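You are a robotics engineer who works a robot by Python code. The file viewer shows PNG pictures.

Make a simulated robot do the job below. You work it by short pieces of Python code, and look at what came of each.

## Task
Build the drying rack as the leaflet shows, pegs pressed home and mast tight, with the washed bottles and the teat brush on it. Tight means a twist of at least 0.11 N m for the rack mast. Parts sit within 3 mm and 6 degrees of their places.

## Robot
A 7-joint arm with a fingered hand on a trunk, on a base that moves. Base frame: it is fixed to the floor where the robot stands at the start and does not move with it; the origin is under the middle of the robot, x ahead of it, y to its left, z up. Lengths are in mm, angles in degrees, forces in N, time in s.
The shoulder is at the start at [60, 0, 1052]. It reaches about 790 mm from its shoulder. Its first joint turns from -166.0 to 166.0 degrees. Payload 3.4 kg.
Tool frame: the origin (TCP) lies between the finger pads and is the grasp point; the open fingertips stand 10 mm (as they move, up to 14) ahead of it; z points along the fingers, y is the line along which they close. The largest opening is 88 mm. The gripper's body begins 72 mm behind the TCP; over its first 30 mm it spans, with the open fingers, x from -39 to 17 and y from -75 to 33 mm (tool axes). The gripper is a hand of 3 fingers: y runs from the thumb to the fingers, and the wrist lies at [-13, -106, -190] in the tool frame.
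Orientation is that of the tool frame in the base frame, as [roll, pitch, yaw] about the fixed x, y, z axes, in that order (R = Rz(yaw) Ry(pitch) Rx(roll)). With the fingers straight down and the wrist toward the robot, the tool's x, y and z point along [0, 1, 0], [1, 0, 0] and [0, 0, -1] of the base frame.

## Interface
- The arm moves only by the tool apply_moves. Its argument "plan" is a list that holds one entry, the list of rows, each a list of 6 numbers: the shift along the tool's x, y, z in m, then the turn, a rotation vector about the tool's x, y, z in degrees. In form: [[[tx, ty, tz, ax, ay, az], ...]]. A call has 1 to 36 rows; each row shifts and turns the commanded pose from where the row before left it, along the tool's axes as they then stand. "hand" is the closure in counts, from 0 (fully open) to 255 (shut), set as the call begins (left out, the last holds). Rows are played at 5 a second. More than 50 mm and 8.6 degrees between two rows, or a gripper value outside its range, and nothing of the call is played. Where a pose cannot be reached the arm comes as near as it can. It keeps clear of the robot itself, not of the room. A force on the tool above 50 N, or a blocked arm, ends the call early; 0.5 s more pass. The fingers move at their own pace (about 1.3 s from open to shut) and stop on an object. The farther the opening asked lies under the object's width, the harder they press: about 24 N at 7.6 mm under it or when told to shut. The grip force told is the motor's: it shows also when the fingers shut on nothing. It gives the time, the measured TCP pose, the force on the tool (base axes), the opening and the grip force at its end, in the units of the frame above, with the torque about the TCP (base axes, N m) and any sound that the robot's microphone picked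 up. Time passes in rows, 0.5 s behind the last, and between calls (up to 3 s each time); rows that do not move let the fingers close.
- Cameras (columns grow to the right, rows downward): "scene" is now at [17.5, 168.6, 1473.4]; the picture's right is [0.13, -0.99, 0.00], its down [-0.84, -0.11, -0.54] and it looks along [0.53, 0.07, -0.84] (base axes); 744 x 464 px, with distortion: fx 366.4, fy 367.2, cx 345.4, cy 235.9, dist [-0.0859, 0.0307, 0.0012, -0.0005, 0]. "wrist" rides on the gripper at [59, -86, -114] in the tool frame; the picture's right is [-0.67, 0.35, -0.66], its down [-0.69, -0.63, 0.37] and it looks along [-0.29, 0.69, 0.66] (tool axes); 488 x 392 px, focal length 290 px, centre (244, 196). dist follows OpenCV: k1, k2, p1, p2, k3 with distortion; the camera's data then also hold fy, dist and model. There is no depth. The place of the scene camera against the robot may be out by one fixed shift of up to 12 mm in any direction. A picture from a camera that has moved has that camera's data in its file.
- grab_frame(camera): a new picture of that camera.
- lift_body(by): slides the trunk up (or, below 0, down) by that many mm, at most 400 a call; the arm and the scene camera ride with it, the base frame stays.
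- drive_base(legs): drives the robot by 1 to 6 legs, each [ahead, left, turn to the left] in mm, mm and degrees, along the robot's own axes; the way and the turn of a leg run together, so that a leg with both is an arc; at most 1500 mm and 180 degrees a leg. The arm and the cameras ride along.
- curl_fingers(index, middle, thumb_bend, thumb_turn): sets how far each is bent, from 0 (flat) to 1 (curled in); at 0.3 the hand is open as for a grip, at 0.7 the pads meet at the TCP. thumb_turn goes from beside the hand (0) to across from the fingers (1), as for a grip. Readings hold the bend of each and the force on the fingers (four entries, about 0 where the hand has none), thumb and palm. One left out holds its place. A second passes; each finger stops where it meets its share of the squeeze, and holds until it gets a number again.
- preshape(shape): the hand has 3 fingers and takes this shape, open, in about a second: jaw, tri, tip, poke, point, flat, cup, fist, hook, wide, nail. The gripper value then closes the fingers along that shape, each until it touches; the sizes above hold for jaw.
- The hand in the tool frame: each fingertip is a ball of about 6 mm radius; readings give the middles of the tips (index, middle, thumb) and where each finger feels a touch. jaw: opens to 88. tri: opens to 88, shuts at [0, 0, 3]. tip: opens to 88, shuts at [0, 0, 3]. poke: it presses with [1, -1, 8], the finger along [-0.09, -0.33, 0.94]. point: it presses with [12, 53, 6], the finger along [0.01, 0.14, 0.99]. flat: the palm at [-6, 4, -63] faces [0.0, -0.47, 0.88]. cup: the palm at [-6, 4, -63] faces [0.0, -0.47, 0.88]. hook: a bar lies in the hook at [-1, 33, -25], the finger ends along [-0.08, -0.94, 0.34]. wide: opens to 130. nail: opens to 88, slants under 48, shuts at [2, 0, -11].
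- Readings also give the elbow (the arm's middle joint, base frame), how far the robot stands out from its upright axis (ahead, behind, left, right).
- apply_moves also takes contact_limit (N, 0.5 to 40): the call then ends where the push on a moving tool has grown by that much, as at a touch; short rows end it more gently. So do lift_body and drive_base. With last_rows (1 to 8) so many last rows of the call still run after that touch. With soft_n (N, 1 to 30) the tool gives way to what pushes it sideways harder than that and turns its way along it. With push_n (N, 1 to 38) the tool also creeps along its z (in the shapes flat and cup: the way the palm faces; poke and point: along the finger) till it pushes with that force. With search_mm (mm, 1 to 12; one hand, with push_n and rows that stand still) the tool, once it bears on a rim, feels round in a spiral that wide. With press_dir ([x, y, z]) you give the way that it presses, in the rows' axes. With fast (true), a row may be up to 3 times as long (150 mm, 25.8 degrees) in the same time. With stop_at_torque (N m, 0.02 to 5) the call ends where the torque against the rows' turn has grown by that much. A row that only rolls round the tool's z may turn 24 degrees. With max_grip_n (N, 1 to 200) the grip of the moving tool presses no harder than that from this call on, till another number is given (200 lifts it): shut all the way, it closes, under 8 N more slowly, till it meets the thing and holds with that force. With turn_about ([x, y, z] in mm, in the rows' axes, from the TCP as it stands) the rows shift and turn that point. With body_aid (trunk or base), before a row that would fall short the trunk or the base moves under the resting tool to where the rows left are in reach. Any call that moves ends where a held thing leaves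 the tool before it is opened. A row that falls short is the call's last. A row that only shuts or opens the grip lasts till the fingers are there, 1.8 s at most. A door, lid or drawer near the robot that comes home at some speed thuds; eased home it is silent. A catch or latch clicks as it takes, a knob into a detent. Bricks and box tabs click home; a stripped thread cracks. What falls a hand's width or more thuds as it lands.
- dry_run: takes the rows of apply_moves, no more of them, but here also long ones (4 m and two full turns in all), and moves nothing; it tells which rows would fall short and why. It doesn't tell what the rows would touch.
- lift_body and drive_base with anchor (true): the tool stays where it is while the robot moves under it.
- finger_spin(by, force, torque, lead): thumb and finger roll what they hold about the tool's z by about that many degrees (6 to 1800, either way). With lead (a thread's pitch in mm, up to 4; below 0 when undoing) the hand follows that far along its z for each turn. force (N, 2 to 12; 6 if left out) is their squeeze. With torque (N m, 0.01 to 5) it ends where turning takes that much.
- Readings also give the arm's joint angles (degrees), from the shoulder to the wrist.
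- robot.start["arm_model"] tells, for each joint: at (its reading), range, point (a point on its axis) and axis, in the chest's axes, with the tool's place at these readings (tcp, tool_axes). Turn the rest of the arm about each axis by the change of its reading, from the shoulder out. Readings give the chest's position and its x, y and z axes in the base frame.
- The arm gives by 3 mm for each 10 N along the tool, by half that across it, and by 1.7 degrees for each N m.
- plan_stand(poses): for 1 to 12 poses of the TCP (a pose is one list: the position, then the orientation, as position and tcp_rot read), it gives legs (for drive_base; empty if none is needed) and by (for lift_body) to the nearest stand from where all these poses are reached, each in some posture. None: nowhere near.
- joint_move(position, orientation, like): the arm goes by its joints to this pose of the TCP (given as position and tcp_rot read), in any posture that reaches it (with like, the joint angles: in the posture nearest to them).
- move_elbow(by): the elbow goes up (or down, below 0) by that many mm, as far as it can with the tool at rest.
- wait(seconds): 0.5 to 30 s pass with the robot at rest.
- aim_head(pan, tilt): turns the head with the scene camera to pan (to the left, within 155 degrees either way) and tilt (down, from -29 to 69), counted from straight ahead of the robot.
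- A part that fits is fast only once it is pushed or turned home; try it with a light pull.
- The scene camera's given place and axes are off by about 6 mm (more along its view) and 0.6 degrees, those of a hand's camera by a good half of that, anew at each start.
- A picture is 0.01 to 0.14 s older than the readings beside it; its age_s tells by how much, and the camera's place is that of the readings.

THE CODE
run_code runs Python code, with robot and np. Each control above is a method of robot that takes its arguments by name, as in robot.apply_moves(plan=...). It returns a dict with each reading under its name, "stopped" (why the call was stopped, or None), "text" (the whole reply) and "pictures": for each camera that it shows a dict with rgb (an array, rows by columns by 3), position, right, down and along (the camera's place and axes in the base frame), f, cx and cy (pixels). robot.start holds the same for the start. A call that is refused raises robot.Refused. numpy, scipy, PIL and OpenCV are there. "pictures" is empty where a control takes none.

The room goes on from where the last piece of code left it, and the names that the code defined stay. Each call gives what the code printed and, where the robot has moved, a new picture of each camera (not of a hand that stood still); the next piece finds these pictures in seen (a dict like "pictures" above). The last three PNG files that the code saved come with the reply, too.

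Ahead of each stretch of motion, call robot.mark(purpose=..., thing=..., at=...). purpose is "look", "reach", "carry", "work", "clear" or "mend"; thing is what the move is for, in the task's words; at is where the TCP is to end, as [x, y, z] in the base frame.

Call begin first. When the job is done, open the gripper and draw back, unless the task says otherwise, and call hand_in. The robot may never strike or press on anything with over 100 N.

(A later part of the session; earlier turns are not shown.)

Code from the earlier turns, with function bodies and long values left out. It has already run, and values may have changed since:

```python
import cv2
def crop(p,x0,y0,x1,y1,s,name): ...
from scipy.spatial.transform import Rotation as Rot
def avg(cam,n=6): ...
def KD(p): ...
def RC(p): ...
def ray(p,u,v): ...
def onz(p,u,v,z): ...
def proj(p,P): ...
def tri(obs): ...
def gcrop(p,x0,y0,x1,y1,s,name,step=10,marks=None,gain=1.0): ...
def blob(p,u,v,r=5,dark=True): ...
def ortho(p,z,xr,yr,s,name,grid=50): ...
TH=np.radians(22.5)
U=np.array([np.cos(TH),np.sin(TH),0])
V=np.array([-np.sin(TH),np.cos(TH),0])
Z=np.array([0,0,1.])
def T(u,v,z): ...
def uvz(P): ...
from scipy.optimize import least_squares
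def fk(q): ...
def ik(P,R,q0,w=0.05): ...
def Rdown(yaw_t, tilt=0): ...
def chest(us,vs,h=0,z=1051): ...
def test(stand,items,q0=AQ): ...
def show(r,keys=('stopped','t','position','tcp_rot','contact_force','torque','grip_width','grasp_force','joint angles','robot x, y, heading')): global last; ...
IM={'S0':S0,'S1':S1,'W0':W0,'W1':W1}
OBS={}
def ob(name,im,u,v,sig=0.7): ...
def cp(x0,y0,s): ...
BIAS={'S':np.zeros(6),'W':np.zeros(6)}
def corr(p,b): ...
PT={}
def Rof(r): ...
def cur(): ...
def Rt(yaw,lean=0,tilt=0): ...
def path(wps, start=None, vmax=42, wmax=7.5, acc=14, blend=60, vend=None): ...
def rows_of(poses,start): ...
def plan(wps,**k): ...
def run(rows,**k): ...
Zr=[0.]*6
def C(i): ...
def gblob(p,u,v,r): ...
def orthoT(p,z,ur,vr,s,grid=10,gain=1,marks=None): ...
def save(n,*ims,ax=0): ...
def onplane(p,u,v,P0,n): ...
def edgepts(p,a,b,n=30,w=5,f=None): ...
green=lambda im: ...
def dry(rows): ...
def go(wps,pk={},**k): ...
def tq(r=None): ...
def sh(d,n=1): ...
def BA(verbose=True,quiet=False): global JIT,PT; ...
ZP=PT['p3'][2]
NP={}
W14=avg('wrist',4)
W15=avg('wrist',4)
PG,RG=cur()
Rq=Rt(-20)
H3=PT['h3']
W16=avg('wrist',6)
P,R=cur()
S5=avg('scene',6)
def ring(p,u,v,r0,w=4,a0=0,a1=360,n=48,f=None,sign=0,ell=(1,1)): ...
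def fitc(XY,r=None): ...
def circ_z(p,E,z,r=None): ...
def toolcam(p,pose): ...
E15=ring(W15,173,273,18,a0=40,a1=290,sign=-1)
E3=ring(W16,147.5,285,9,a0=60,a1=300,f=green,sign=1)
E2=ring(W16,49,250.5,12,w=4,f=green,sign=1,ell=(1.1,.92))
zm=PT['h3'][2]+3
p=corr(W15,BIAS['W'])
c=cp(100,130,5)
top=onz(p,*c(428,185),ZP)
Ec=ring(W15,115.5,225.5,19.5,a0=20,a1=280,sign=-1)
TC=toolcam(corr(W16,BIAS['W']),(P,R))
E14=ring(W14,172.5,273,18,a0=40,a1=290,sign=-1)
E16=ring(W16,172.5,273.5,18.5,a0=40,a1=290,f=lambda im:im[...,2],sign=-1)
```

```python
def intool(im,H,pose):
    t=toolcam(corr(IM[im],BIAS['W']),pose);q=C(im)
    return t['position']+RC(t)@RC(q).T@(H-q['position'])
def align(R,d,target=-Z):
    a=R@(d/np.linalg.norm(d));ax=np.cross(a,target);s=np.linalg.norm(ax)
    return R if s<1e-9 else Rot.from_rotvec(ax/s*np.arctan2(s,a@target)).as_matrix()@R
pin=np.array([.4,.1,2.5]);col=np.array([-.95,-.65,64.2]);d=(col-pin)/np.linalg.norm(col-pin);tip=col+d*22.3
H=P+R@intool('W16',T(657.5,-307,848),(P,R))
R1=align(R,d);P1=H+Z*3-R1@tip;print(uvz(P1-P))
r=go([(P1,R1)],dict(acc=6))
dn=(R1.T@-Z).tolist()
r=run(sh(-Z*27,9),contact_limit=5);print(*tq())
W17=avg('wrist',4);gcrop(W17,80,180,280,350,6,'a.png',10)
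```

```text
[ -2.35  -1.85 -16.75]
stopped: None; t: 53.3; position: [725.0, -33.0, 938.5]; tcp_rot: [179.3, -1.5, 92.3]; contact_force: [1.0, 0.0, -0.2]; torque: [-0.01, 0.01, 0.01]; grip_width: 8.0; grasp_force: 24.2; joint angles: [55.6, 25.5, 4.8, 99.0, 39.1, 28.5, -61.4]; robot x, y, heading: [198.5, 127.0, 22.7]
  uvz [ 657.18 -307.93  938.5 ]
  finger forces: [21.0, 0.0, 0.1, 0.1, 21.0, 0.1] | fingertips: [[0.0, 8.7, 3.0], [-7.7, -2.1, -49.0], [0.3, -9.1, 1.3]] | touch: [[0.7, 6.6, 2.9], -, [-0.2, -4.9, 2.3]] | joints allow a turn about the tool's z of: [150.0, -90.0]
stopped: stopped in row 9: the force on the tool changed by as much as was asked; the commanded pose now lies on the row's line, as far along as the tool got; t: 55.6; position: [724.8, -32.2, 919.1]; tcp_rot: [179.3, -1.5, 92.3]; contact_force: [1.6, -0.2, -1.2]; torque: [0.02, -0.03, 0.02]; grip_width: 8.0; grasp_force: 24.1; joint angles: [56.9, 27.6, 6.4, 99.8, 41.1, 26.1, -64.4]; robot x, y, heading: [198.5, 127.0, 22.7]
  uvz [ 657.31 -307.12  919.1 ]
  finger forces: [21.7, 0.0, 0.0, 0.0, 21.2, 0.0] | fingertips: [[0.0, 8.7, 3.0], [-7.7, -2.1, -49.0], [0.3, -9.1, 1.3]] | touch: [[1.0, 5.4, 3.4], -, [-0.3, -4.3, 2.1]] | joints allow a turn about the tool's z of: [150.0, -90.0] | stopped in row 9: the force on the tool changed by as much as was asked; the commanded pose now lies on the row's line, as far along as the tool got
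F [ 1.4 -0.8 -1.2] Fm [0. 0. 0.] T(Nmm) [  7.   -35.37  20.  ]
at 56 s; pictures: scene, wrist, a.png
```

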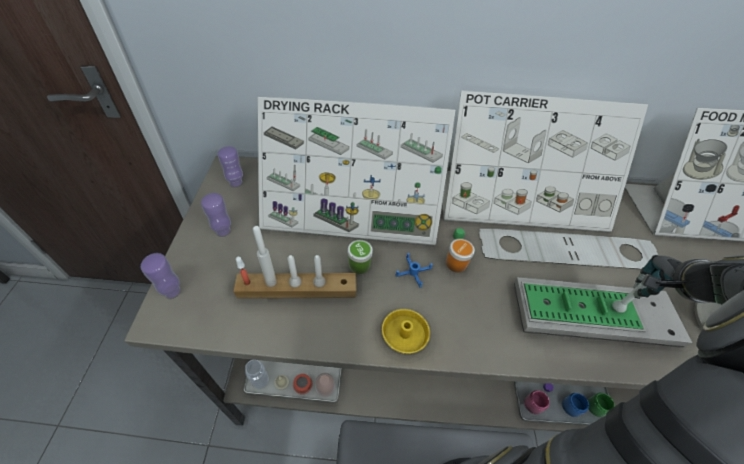

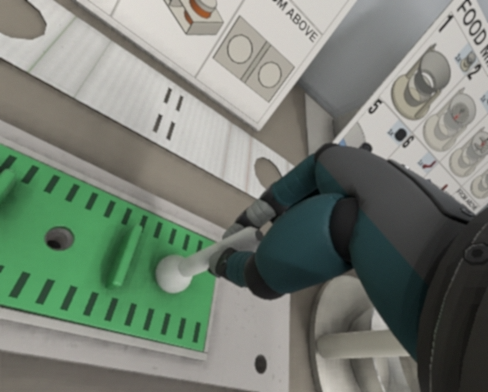

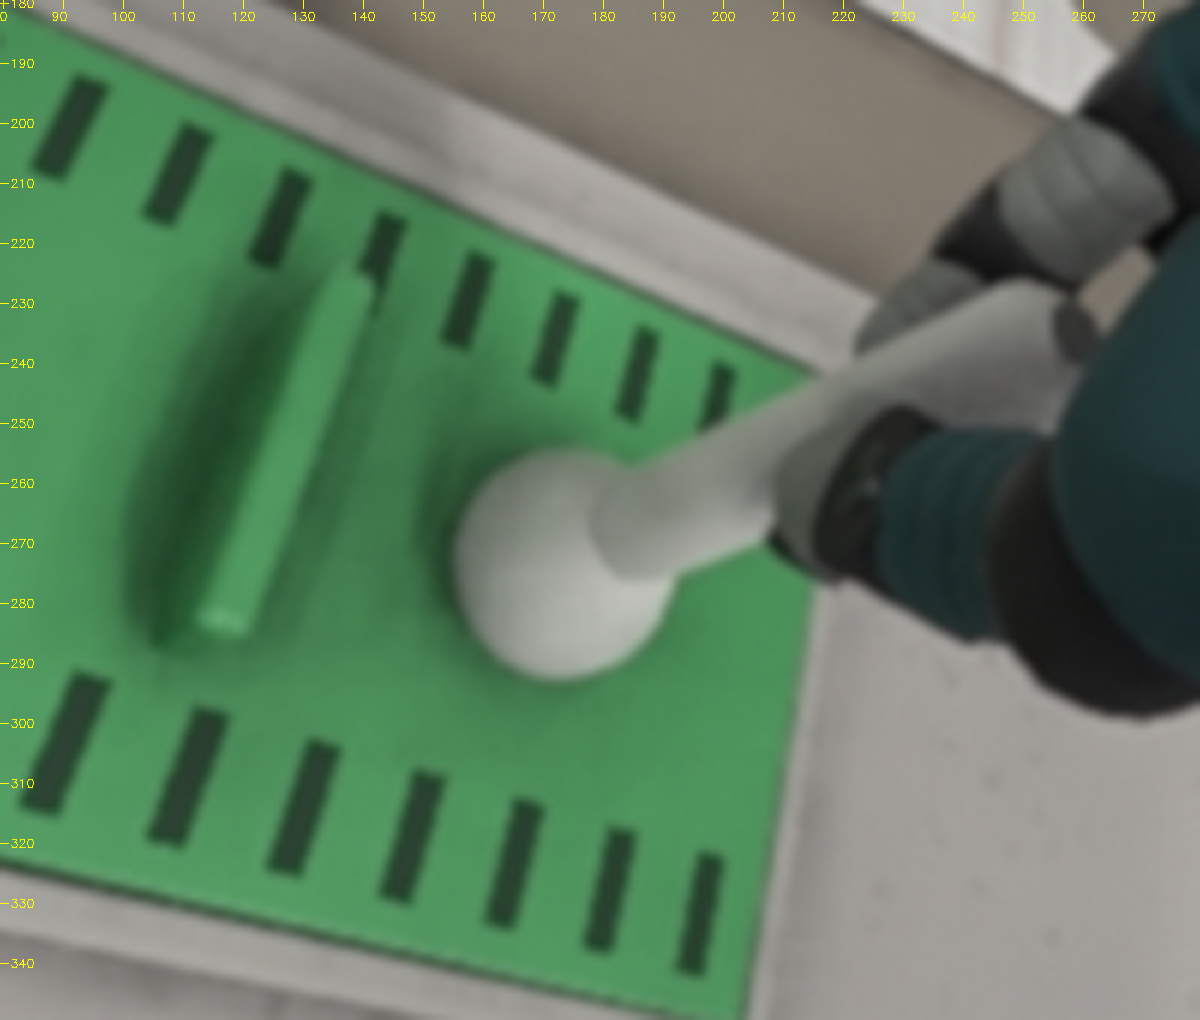

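```python
robot.mark(purpose='work',thing='peg (press home)',at=(np.array(last['position'])-Z*4).tolist())
r=run([Zr]*8,push_n=20,press_dir=dn);print(*tq())
W18=avg('wrist',4);gcrop(W18,80,180,280,350,6,'a.png',10)
```

```text
stopped: None; t: 57.3; position: [724.4, -33.0, 912.5]; tcp_rot: [178.8, -1.3, 92.2]; contact_force: [-1.3, 1.8, 18.5]; torque: [0.03, 0.01, 0.02]; grip_width: 8.2; grasp_force: 23.9; joint angles: [58.0, 28.8, 7.6, 100.0, 42.5, 24.6, -66.4]; robot x, y, heading: [198.5, 127.1, 22.7]
  uvz [ 656.63 -307.7   912.5 ]
  mean force: [-0.44, 0.66, 12.02] | finger forces: [23.8, 0.1, 0.0, 0.1, 25.6, 0.0] | fingertips: [[0.0, 8.7, 3.0], [-7.7, -2.1, -49.0], [0.8, -9.0, 1.9]] | touch: [[1.4, 6.1, 2.6], -, [1.2, -4.5, 2.6]] | joints allow a turn about the tool's z of: [150.0, -90.0] | heard: snap
F [-0.51  2.16 18.5 ] Fm [-0.15  0.78 12.02] T(Nmm) [31.54 -2.24 20.  ]
at 57 s; pictures: scene, wrist, a.png
```

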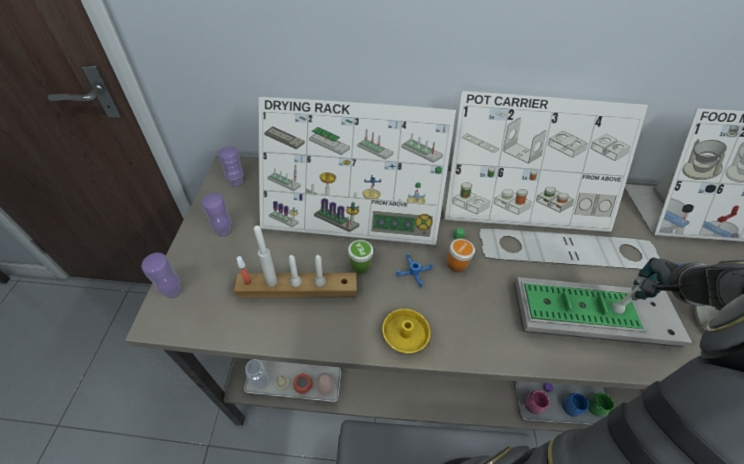

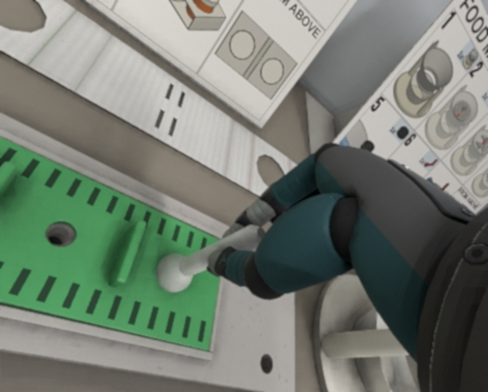

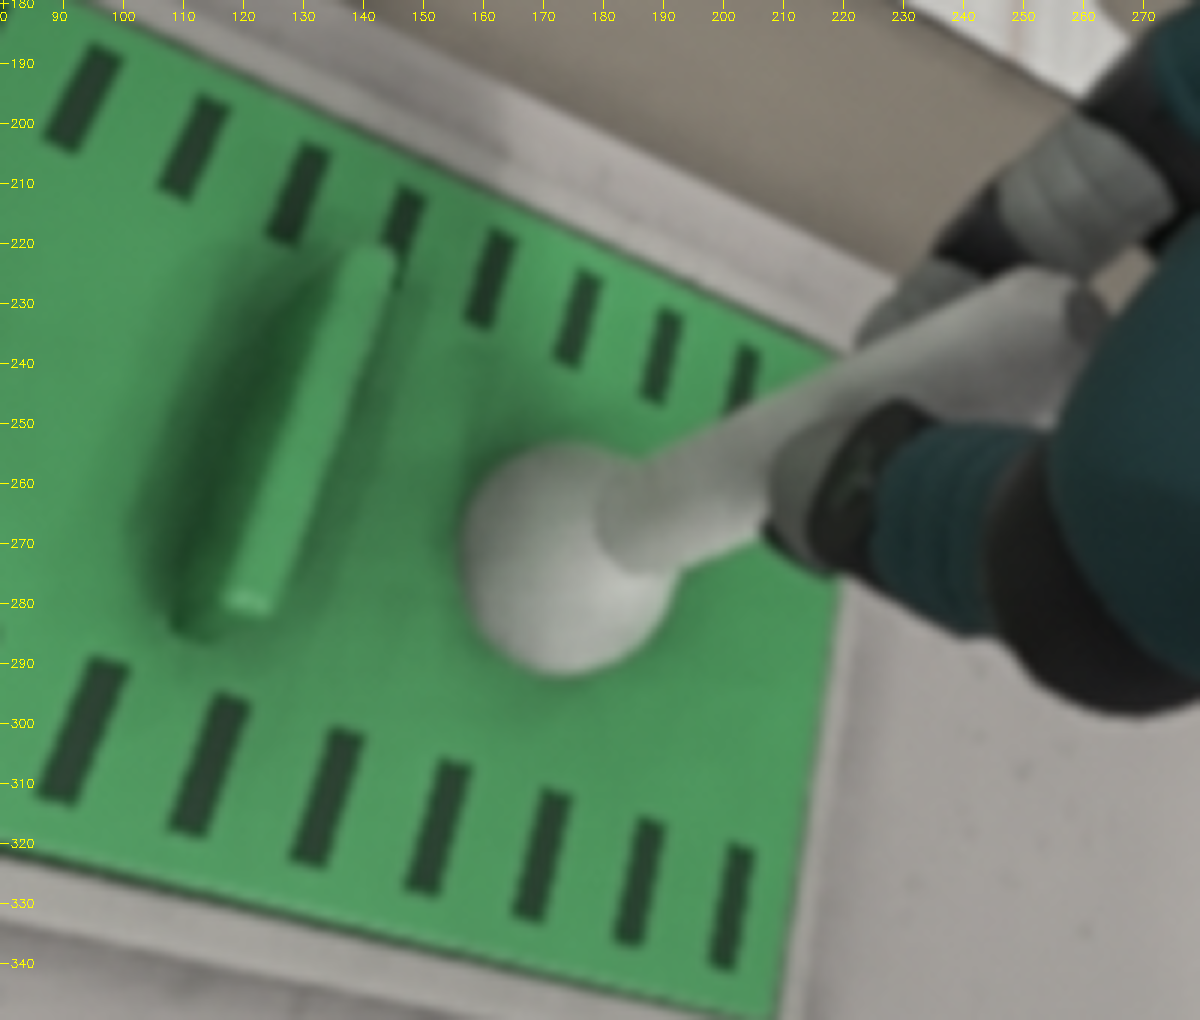

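```python
def release(up=5.0,hand=140,to=45,n=2):
    P,R=cur()
    return sh(Z*up)+[Zr]*(n-1),(P,R)
P,R=cur();Rg=Rt(8)
GP=onz(corr(W15,BIAS['W']),*cp(100,130,5)(428,185),ZP)*.5+NP['p2']*.5+Rg@np.array([0,0,20])
robot.mark(purpose='clear',thing='peg',at=(P+Z*50).tolist())
rows=sh(Z*5)+[Zr]+plan([(P+Z*50,Rq)],acc=14,vend=30)
r=run(rows,hand=140)
robot.mark(purpose='reach',thing='second peg',at=GP.tolist())
r=go([(T(660,-200,985),Rt(-14)),(GP+Z*68,Rg),(GP,Rg)],dict(blend=[50,30],vend=8))
W19=avg('wrist',4);IM['W19']=W19;P,R=cur()
gcrop(W19,100,130,330,350,5,'a.png',10,gain=1.2,marks=proj(C('W19'),[NP[n] for n in ['p1','p2']]))
TC=toolcam(corr(W19,BIAS['W']),(P,R));print(circ_z(TC,ring(W19,172.5,273,18,a0=40,a1=290,f=lambda im:im[...,2],sign=-1),P[2]-849.3))
```

```text
stopped: None; t: 58.9; position: [723.3, -33.3, 957.9]; tcp_rot: [-179.5, -0.4, 92.7]; contact_force: [0.8, -0.6, 0.0]; torque: [-0.03, 0.0, -0.01]; grip_width: 39.7; grasp_force: 0.1; joint angles: [52.9, 23.7, 2.0, 97.1, 34.6, 31.9, -56.5]; robot x, y, heading: [198.5, 127.0, 22.7]
  uvz [ 655.5  -307.56  957.9 ]
  finger forces: [0.0, 0.0, 0.1, 0.1, 0.0, 0.1] | fingertips: [[-0.1, 25.6, 3.3], [-6.9, -3.4, -39.8], [0.0, -27.2, 1.0]] | joints allow a turn about the tool's z of: [140.0, -80.0]
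stopped: None; t: 64.1; position: [506.2, 533.4, 912.5]; tcp_rot: [-180.0, 0.3, 120.7]; contact_force: [-0.6, -0.2, -0.7]; torque: [0.0, -0.01, -0.03]; grip_width: 40.1; grasp_force: 0.0; joint angles: [94.4, -27.5, 127.3, 115.3, 5.9, 15.4, 29.2]; robot x, y, heading: [198.5, 127.0, 22.7]
  uvz [671.79 299.08 912.5 ]
  finger forces: [0.0, 0.1, 0.0, 0.0, 0.0, 0.0] | fingertips: [[-0.1, 25.6, 3.3], [-6.9, -3.4, -39.8], [0.0, -27.2, 1.0]] | joints allow a turn about the tool's z of: [130.0, -10.0]
(array([ 1.29, -1.11, 63.2 ]), np.float64(12.68749858394773), 0.2455943456951344)
at 64 s; pictures: scene, wrist, a.png
```

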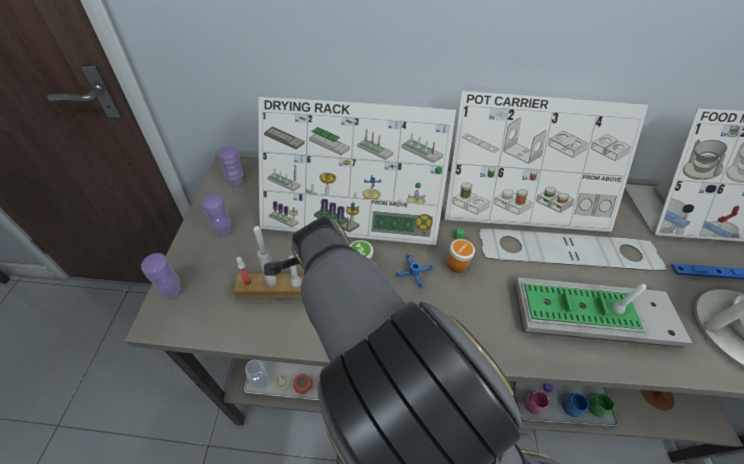

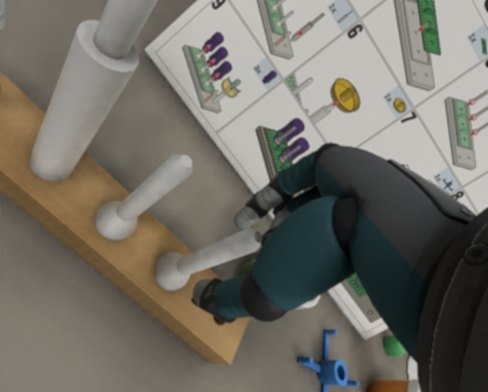

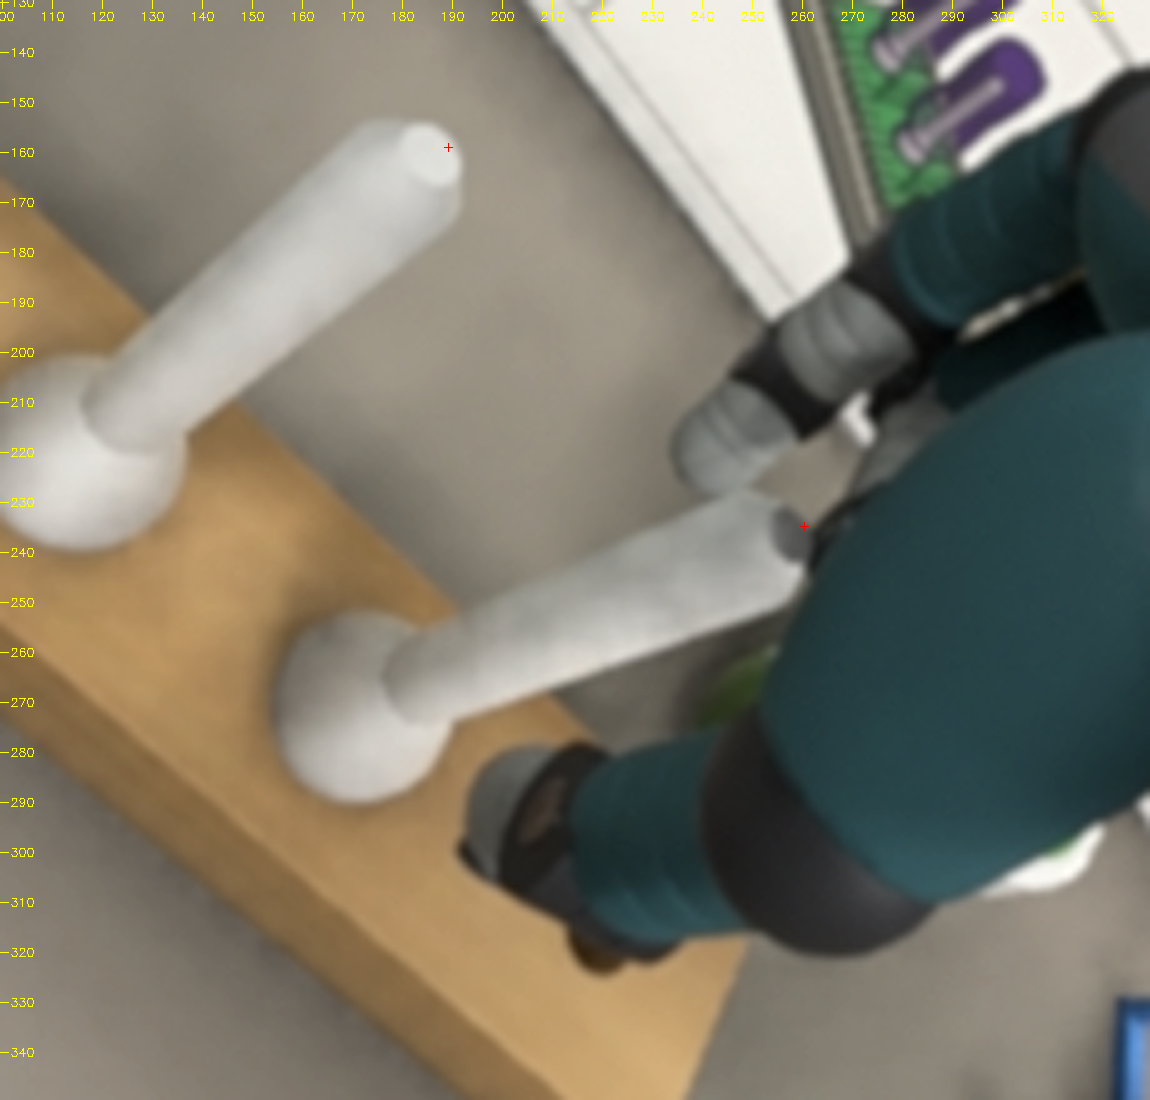

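```python
r=run(sh(R@np.array([.7,-.6,0])),hand=255)
r=run([Zr],hand=255) if r['grasp_force']<15 else r
PG,RG=cur();print(r['touch'] if 'touch' in r else None)
H2=PT['h2']
robot.mark(purpose='carry',thing='second peg',at=(H2+Z*68).tolist())
Rq=Rt(-15)
rows=plan([(PG+Z*75,RG),(T(660,-180,988),Rq),(H2+Z*112,Rq)],acc=9,blend=[35,40])
print(r['grasp_force'],dry(rows))
```

```text
stopped: None; t: 66.5; position: [505.9, 533.3, 912.0]; tcp_rot: [-180.0, 0.3, 120.6]; contact_force: [-0.2, 0.2, -0.5]; torque: [0.01, -0.01, 0.0]; grip_width: 8.4; grasp_force: 10.9; joint angles: [94.3, -27.6, 127.3, 115.4, 5.9, 15.3, 29.2]; robot x, y, heading: [198.5, 127.0, 22.7]
  uvz [671.48 299.11 912.  ]
  finger forces: [10.1, 0.0, 0.1, 0.0, 9.8, 0.0] | fingertips: [[2.6, 7.2, 2.2], [-6.2, -2.7, -45.8], [-0.6, -10.1, 2.3]] | touch: [[3.3, 5.3, 2.7], -, [0.7, -6.6, 1.4]] | joints allow a turn about the tool's z of: [130.0, -10.0]
stopped: None; t: 66.9; position: [505.8, 533.3, 912.0]; tcp_rot: [-180.0, 0.3, 120.7]; contact_force: [-0.2, 0.0, 0.5]; torque: [-0.02, -0.01, 0.03]; grip_width: 9.3; grasp_force: 10.9; joint angles: [94.3, -27.6, 127.3, 115.4, 5.9, 15.3, 29.2]; robot x, y, heading: [198.5, 127.0, 22.7]
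  uvz [671.38 299.14 912.  ]
  mean force: [-0.05, -0.07, 0.11] | finger forces: [8.9, 0.0, 0.0, 0.1, 9.0, 0.1] | fingertips: [[1.8, 8.0, 3.4], [-6.4, -2.0, -48.6], [-0.6, -10.1, 2.3]] | touch: [[1.8, 4.6, 2.6], -, [1.2, -6.8, 1.7]] | joints allow a turn about the tool's z of: [130.0, -10.0]
[[1.8, 4.6, 2.6], None, [1.2, -6.8, 1.7]]
10.9 True
at 67 s; pictures: scene, wrist
```

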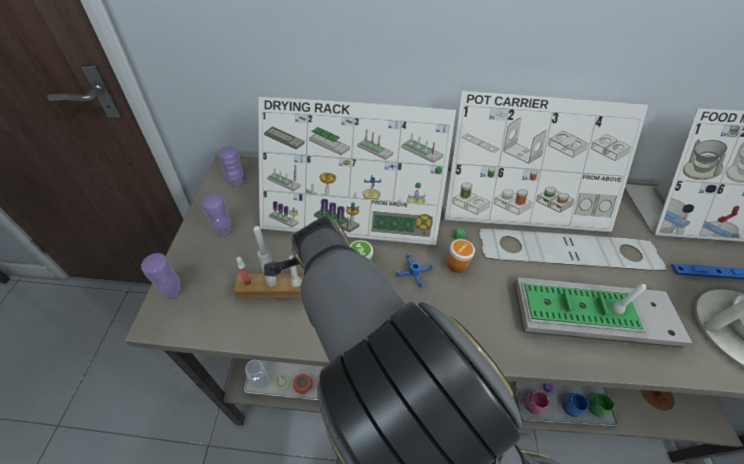

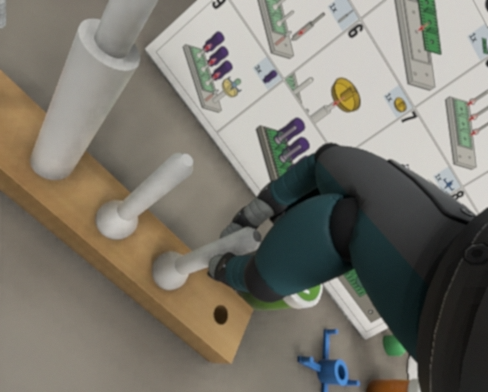

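```python
W20=avg('wrist',4)
gcrop(W20,100,130,330,350,5,'a.png',10,gain=1.2)
blue=lambda im:im[...,2]
def collar(W,zt,u=172.5,v=273,TCx=None):
    for _ in range(2):
        E=ring(W,u,v,18.5,a0=40,a1=290,f=blue,sign=-1);(u,v),_,_=fitc(E)
    return circ_z(TC,E,zt)
print(collar(W20,PG[2]-849.3))
```

```text
(array([ 2.93, -2.02, 62.7 ]), np.float64(12.771550554984202), 0.2463991406881192)
at 67 s; pictures: a.png
```

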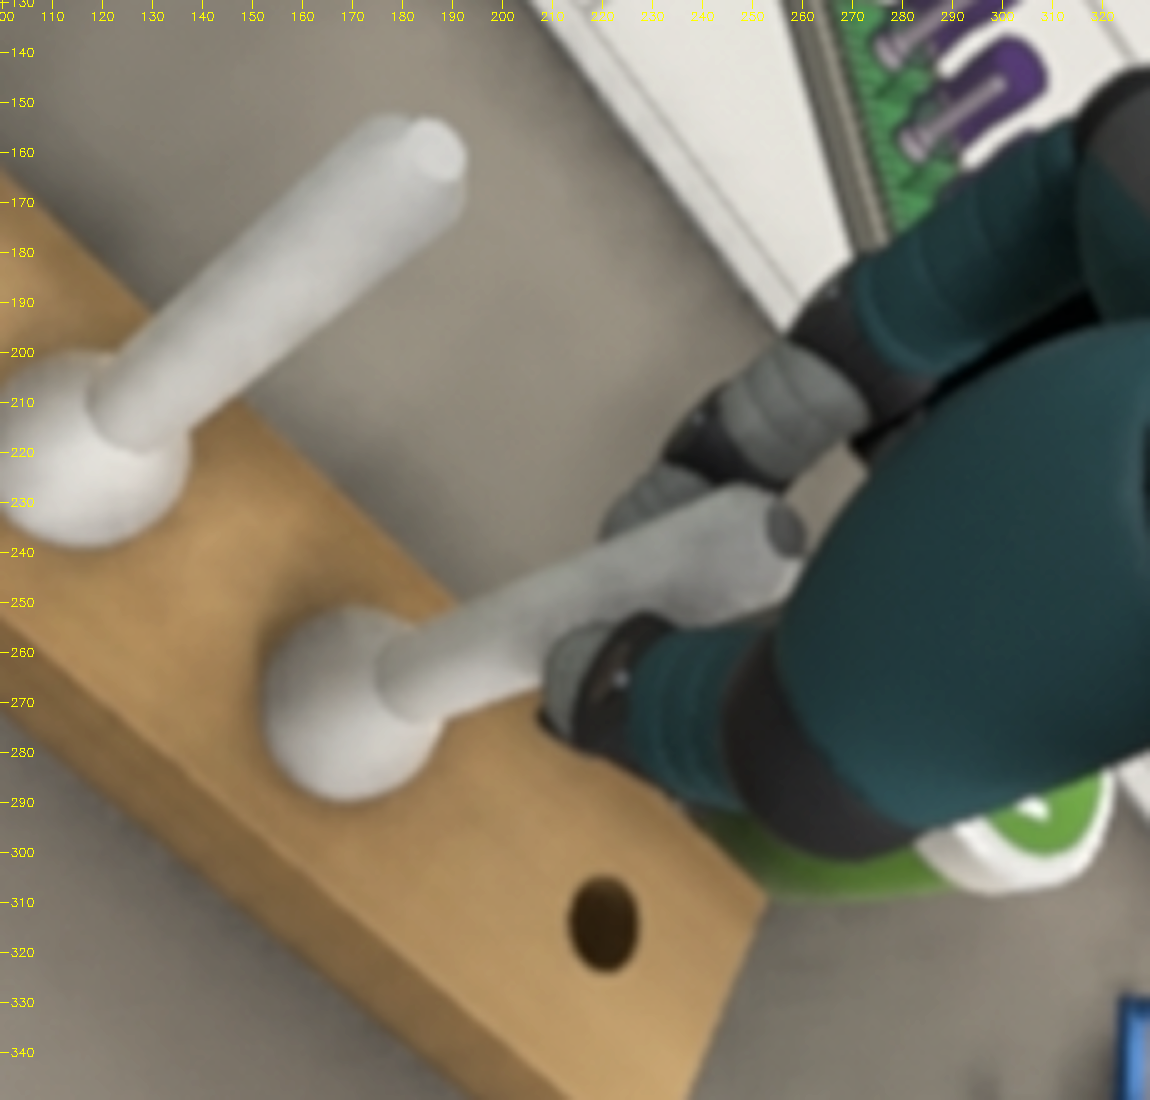

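```python
ZC=PG[2]-849.3
r=run(rows)
W21=avg('wrist',6);IM['W21']=W21;P,R=cur()
print(collar(W21,ZC))
gcrop(W21,20,130,330,392,4,'a.png',10,gain=1.1,marks=proj(C('W21'),[PT[n] for n in ['h1','h2','h3','hm','hb']]))
```

```text
stopped: stopped in row 19: the held thing left the tool; the commanded pose is now the measured one; t: 71.4; position: [696.5, 37.1, 958.6]; tcp_rot: [-179.9, 0.1, 97.6]; contact_force: [-1.2, -0.4, -0.1]; torque: [-0.01, 0.03, -0.03]; grip_width: 0.3; grasp_force: 11.1; joint angles: [46.8, 13.6, 2.6, 111.3, 38.2, 27.2, -59.5]; robot x, y, heading: [198.5, 127.1, 22.7]
  uvz [ 657.68 -232.26  958.6 ]
  finger forces: [0.1, 0.0, 0.0, 0.0, 0.1, 0.0] | fingertips: [[0.8, 5.5, 4.0], [-6.9, -3.4, -40.7], [-0.5, -4.4, 3.0]] | joints allow a turn about the tool's z of: [10.0, -120.0] | stopped in row 19: the held thing left the tool; the commanded pose is now the measured one
(array([ 1.64, -4.37, 62.7 ]), np.float64(11.64427909006776), 1.4100322989581855)
at 72 s; pictures: scene, wrist, a.png
```

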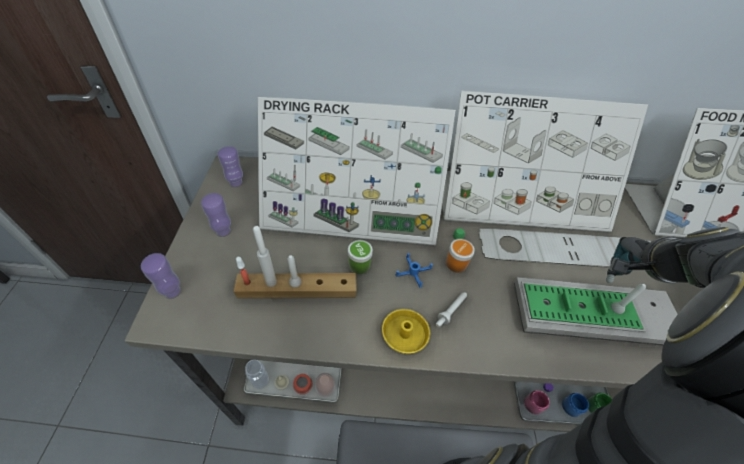

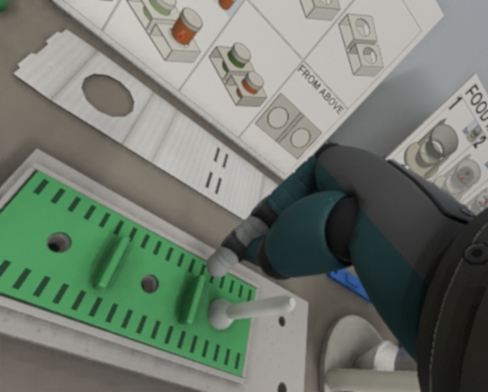

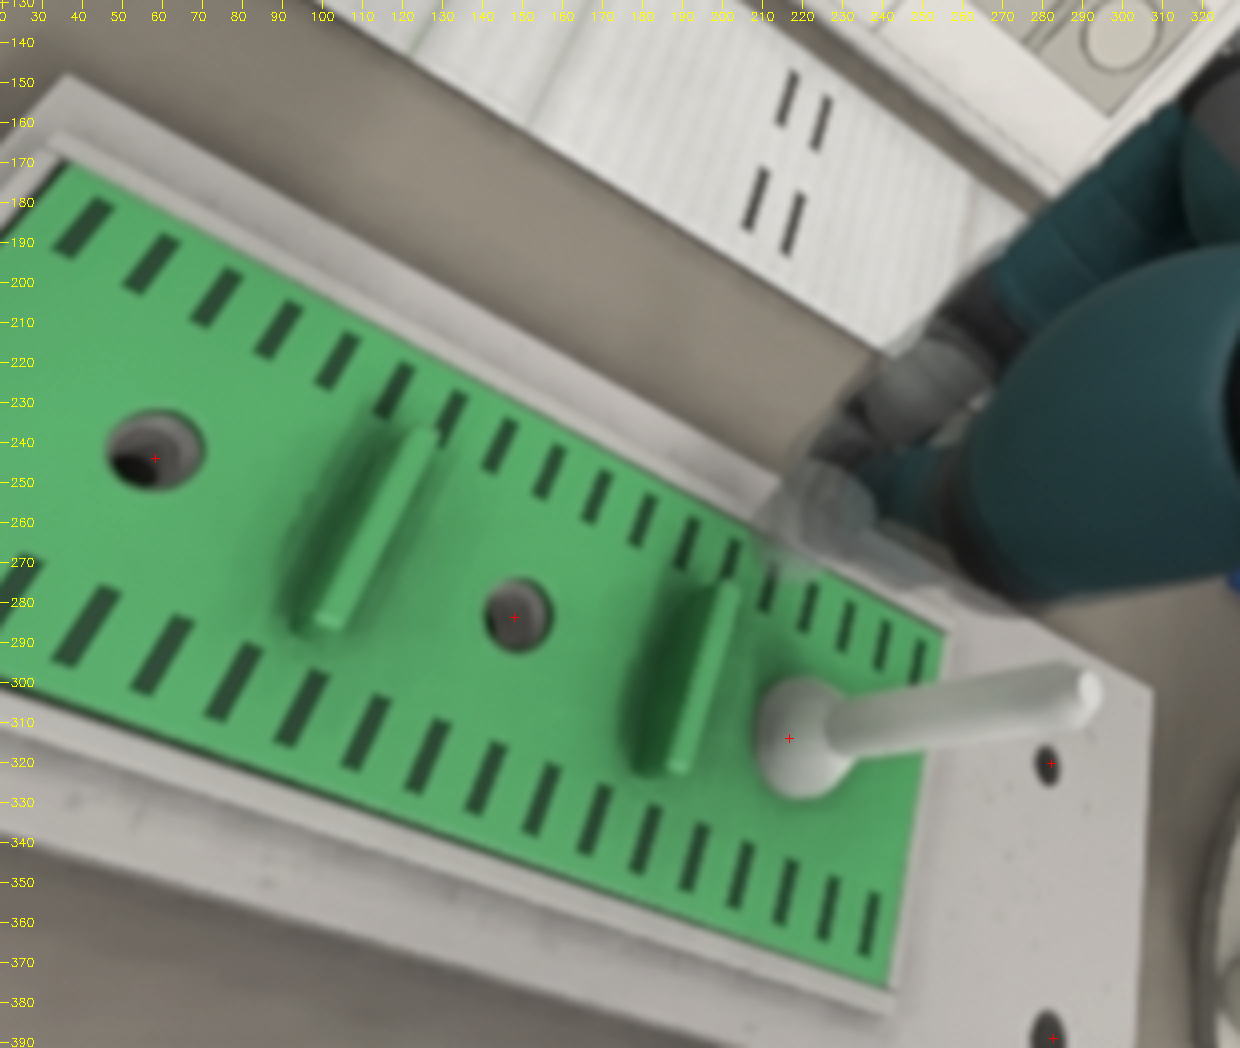

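```python
print(r['text'])
S6=avg('scene',8);IM['S6']=S6
gcrop(S6,370,235,500,365,9,'a.png',10)
save('b.png',orthoT(corr(S6,BIAS['S']),829,(520,800),(-130,200),3.5,20,1.2,[uvz(PT[n]) for n in ['dish','cross']]))
```

```text
t: 71.4
position: [696.5, 37.1, 958.6]
tcp_rot: [-179.9, 0.1, 97.6]
contact_force: [-1.2, -0.4, -0.1]
torque: [-0.01, 0.03, -0.03]
grip_width: 0.3
grasp_force: 11.1
shape: tip
bend: [0.66, 0.93, 0.7, 1.0]
finger forces: [0.1, 0.0, 0.0, 0.0, 0.1, 0.0]
fingertips: [[0.8, 5.5, 4.0], [-6.9, -3.4, -40.7], [-0.5, -4.4, 3.0]]
joint angles: [46.8, 13.6, 2.6, 111.3, 38.2, 27.2, -59.5]
elbow: [340.3, 112.3, 1301.7]
joints allow a turn about the tool's z of: [10.0, -120.0]
trunk travel left (down, up): [-527.0, 63.0]
robot x, y, heading: [198.5, 127.1, 22.7]
stands out: [465.0, 265.0, 265.0, 314.0]
chest position: [195.7, 124.3, 1053.3]
chest axes: [[0.9228, 0.3853, 0.0005], [-0.3853, 0.9228, -0.0002], [-0.0005, 0.0, 1.0]]
head pan, tilt: [5.0, 50.0]
stopped in row 19: the held thing left the tool; the commanded pose is now the measured one
at 74 s; pictures: a.png, b.png
```

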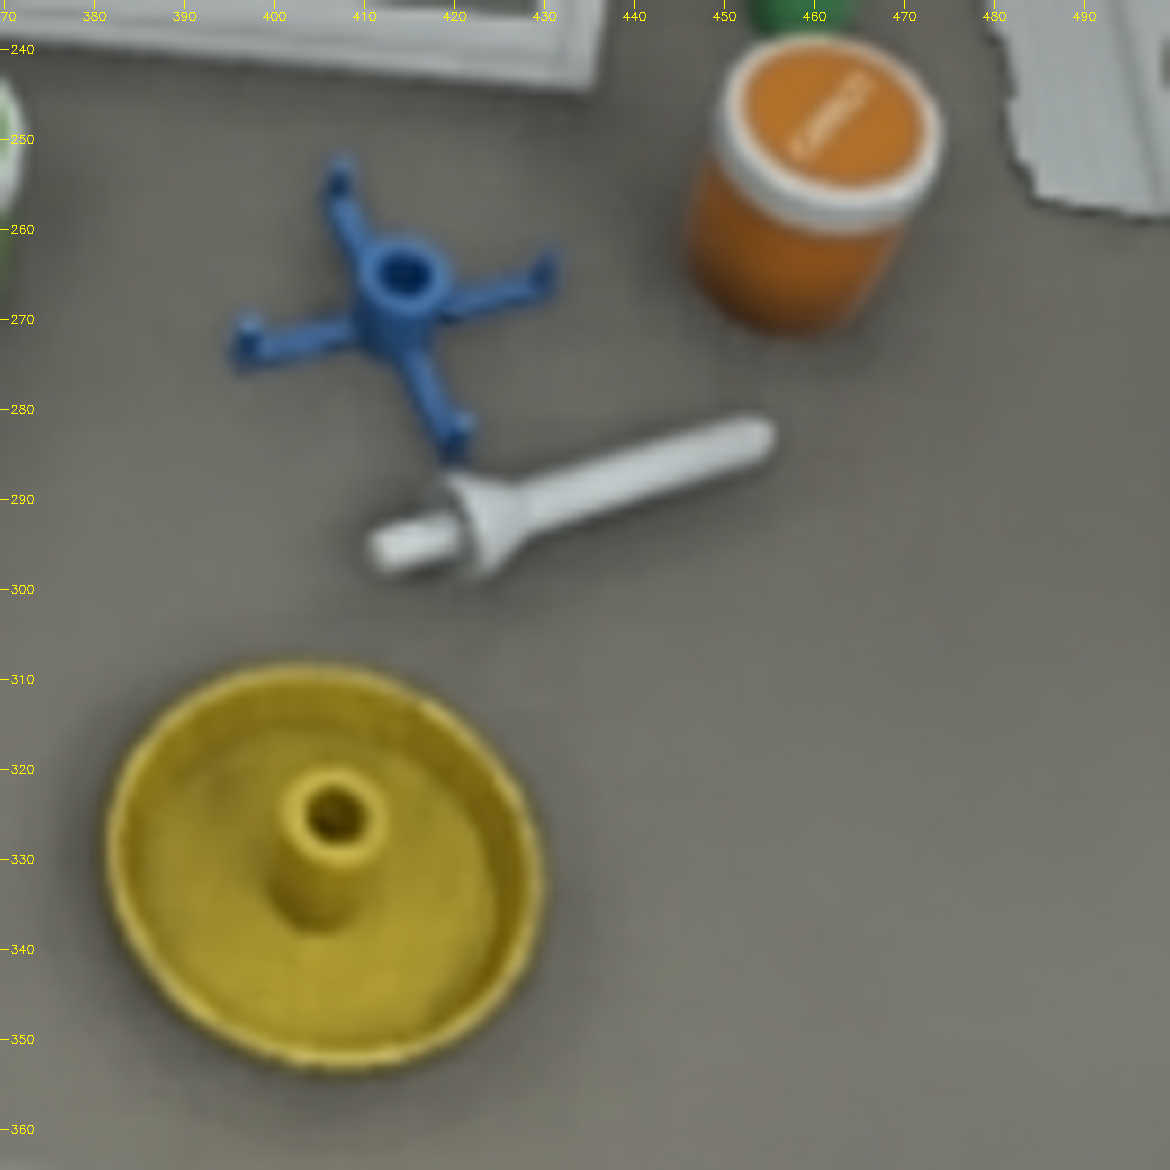

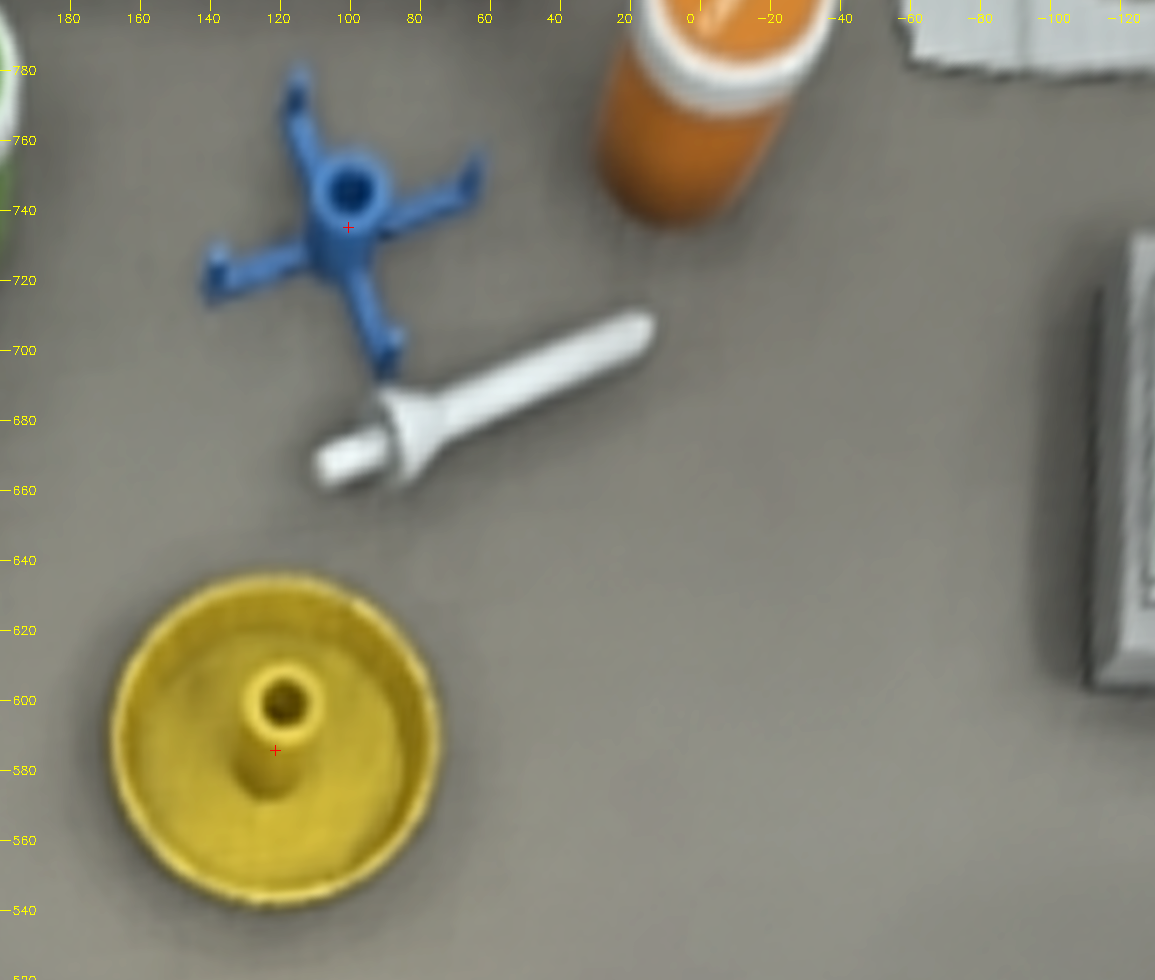

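```python
S7=avg('scene',6);print('still?',np.abs(S7['rgb'].astype(int)-S6['rgb'])[270:310,405:460].max())
p=corr(S7,BIAS['S']);c=cp(370,235,9)
A=onz(p,*c(372,553),835.5);B=onz(p,*c(775,432),826.5);print(uvz(A),uvz(B),np.linalg.norm(A-B))
ax=(A-B)/np.linalg.norm(A-B)
def Rx_(ax):
    z=-Z-ax*(-Z@ax);z/=np.linalg.norm(z);return np.array([ax,np.cross(z,ax),z]).T
RL=Rx_(ax);GL=B+ax*36;print(uvz(GL),np.degrees(np.arctan2(RL[:,1]@V,RL[:,1]@U)))
def Rside(phi,pitch=0):
    a=TH+np.radians(phi);z=np.array([np.cos(a),np.sin(a),0]);x=-Z
    return np.array([x,np.cross(z,x),z]).T@Rot.from_euler('y',pitch,degrees=True).as_matrix()
for phi in (-20,-40,-60):
    ps,st=path([(GL+Z*110,RL),(GL,RL),(GL+Z*90,RL),(T(660,-200,965),Rside(phi)),(PT['h2']+Z*60,Rside(phi))],vmax=120,wmax=25,acc=60,blend=0)
    rr=robot.dry_run(plan=[rows_of(ps,st)]);print(phi,len(ps),rr['text'][:400])
    c0,C0=chest(232,41);q,e=ik(C0.T@(PT['h2']+Z*60-c0),C0.T@Rside(phi),np.array([45,30,0,110,0,-60,0.]));print('  ',q,e,[uvz(C0@x+c0) for x in fk(q)[2][3:]])
```

```text
still? 2
[661.97 110.64 835.5 ] [708.84  12.37 826.5 ] 109.25176020211832
[693.4   44.75 829.47] 25.500639225511584
-20 11 every row is in reach
fingertips at the last pose, as now bent (base frame): [[698.0, 30.0, 902.0], [655.0, 33.0, 913.0], [699.0, 40.0, 910.0]]
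   [  41.38   51.12  -23.42  114.09  -68.58 -101.55  -67.99] 0.07266234427938607 [array([ 450.74, -116.62, 1190.19]), array([ 462.97, -182.96, 1109.47]), array([ 445.1 , -269.54,  917.6 ]), array([ 512.02, -249.06,  917.61])]
-40 10 would fall short: row 8 (row 8: joint 4 at its end (1 is at the shoulder); short by 56.0 mm and 23.0 degrees; another posture of the arm reaches the last pose; with body_aid the robot looks for a place from which the rows are in reach)
fingertips at the last pose, as now bent (base frame): [[696.0, 31.0, 902.0], [656.0, 48.0, 913.0], [700.0, 40.0, 910.0]]
   [ 30.94  46.5  -24.33 129.07 -43.04 -97.13 -72.62] 0.06769004748395664 [array([ 466.03,  -79.62, 1207.8 ]), array([ 475.73, -132.93, 1117.63]), array([ 446.19, -194.09,  917.59]), array([ 516.07, -197.73,  917.61])]
-60 10 would fall short: row 8, 9, 10 (row 8: joint 4 at its end (1 is at the shoulder); short by 56.0 mm and 21.0 degrees; another posture of the arm reaches the last pose; with body_aid the robot looks for a place from which the rows are in reach)
fingertips at the last pose, as now bent (base frame): [[694.0, 32.0, 902.0], [663.0, 62.0, 913.0], [701.0, 40.0, 910.0]]
   [ 18.63  43.67 -21.11 136.73 -10.87 -91.25 -75.56] 0.05361367106015753 [array([ 481.18,  -35.86, 1217.5 ]), array([ 497.92,  -76.91, 1122.1 ]), array([ 473.  , -123.57,  917.58]), array([ 537.42, -150.89,  917.6 ])]
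at 74 s; pictures: scene, wrist
```

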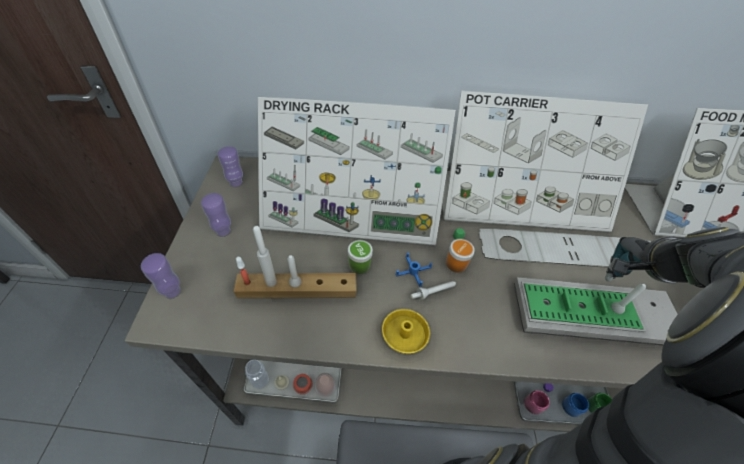

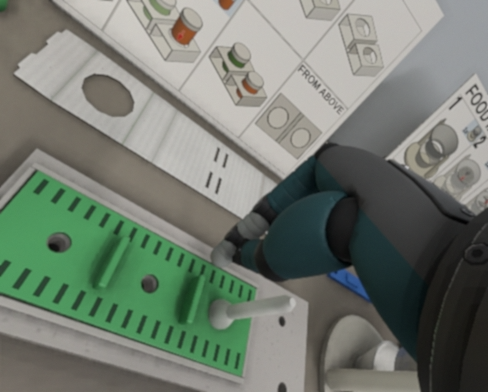

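```python
robot.mark(purpose='mend',thing='dropped peg (pick up)',at=GL.tolist())
r=robot.preshape(shape='jaw');show(r)
r=go([(T(680,-40,965),Rt(15,lean=3)),(GL-RL[:,2]*90,RL),(GL-RL[:,2]*45,RL)],dict(blend=40),hand=165,max_grip_n=200)
W22=avg('wrist',6);IM['W22']=W22;P,R=cur()
gcrop(W22,60,120,330,370,5,'a.png',10,gain=1.1,marks=proj(C('W22'),[A,B,GL,PT['cross'],PT['crossF'],PT['dish']]))
```

```text
stopped: None; t: 74.5; position: [696.0, 37.0, 958.4]; tcp_rot: [-179.9, 0.0, 97.6]; contact_force: [0.4, 0.3, 0.8]; torque: [0.01, 0.03, -0.01]; grip_width: 81.3; grasp_force: 0.1; joint angles: [46.8, 13.5, 2.6, 111.4, 38.3, 27.2, -59.6]; robot x, y, heading: [198.5, 127.0, 22.7]
  uvz [ 657.18 -232.16  958.4 ]
stopped: None; t: 77.3; position: [625.2, 305.8, 876.1]; tcp_rot: [-179.9, -4.9, 138.1]; contact_force: [0.6, 0.5, -0.5]; torque: [-0.01, -0.01, 0.0]; grip_width: 31.3; grasp_force: 0.1; joint angles: [35.3, 20.1, 24.5, 124.3, 61.0, 20.2, -93.0]; robot x, y, heading: [198.5, 127.0, 22.7]
  uvz [694.63  43.27 876.1 ]
  finger forces: [0.0, 0.1, 0.0, 0.0, 0.1, 0.0] | fingertips: [[5.3, 21.5, 4.2], [-9.4, 20.5, 2.3], [-0.2, -21.7, 2.1]] | joints allow a turn about the tool's z of: [20.0, -180.0]
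at 77 s; pictures: scene, wrist, a.png
```

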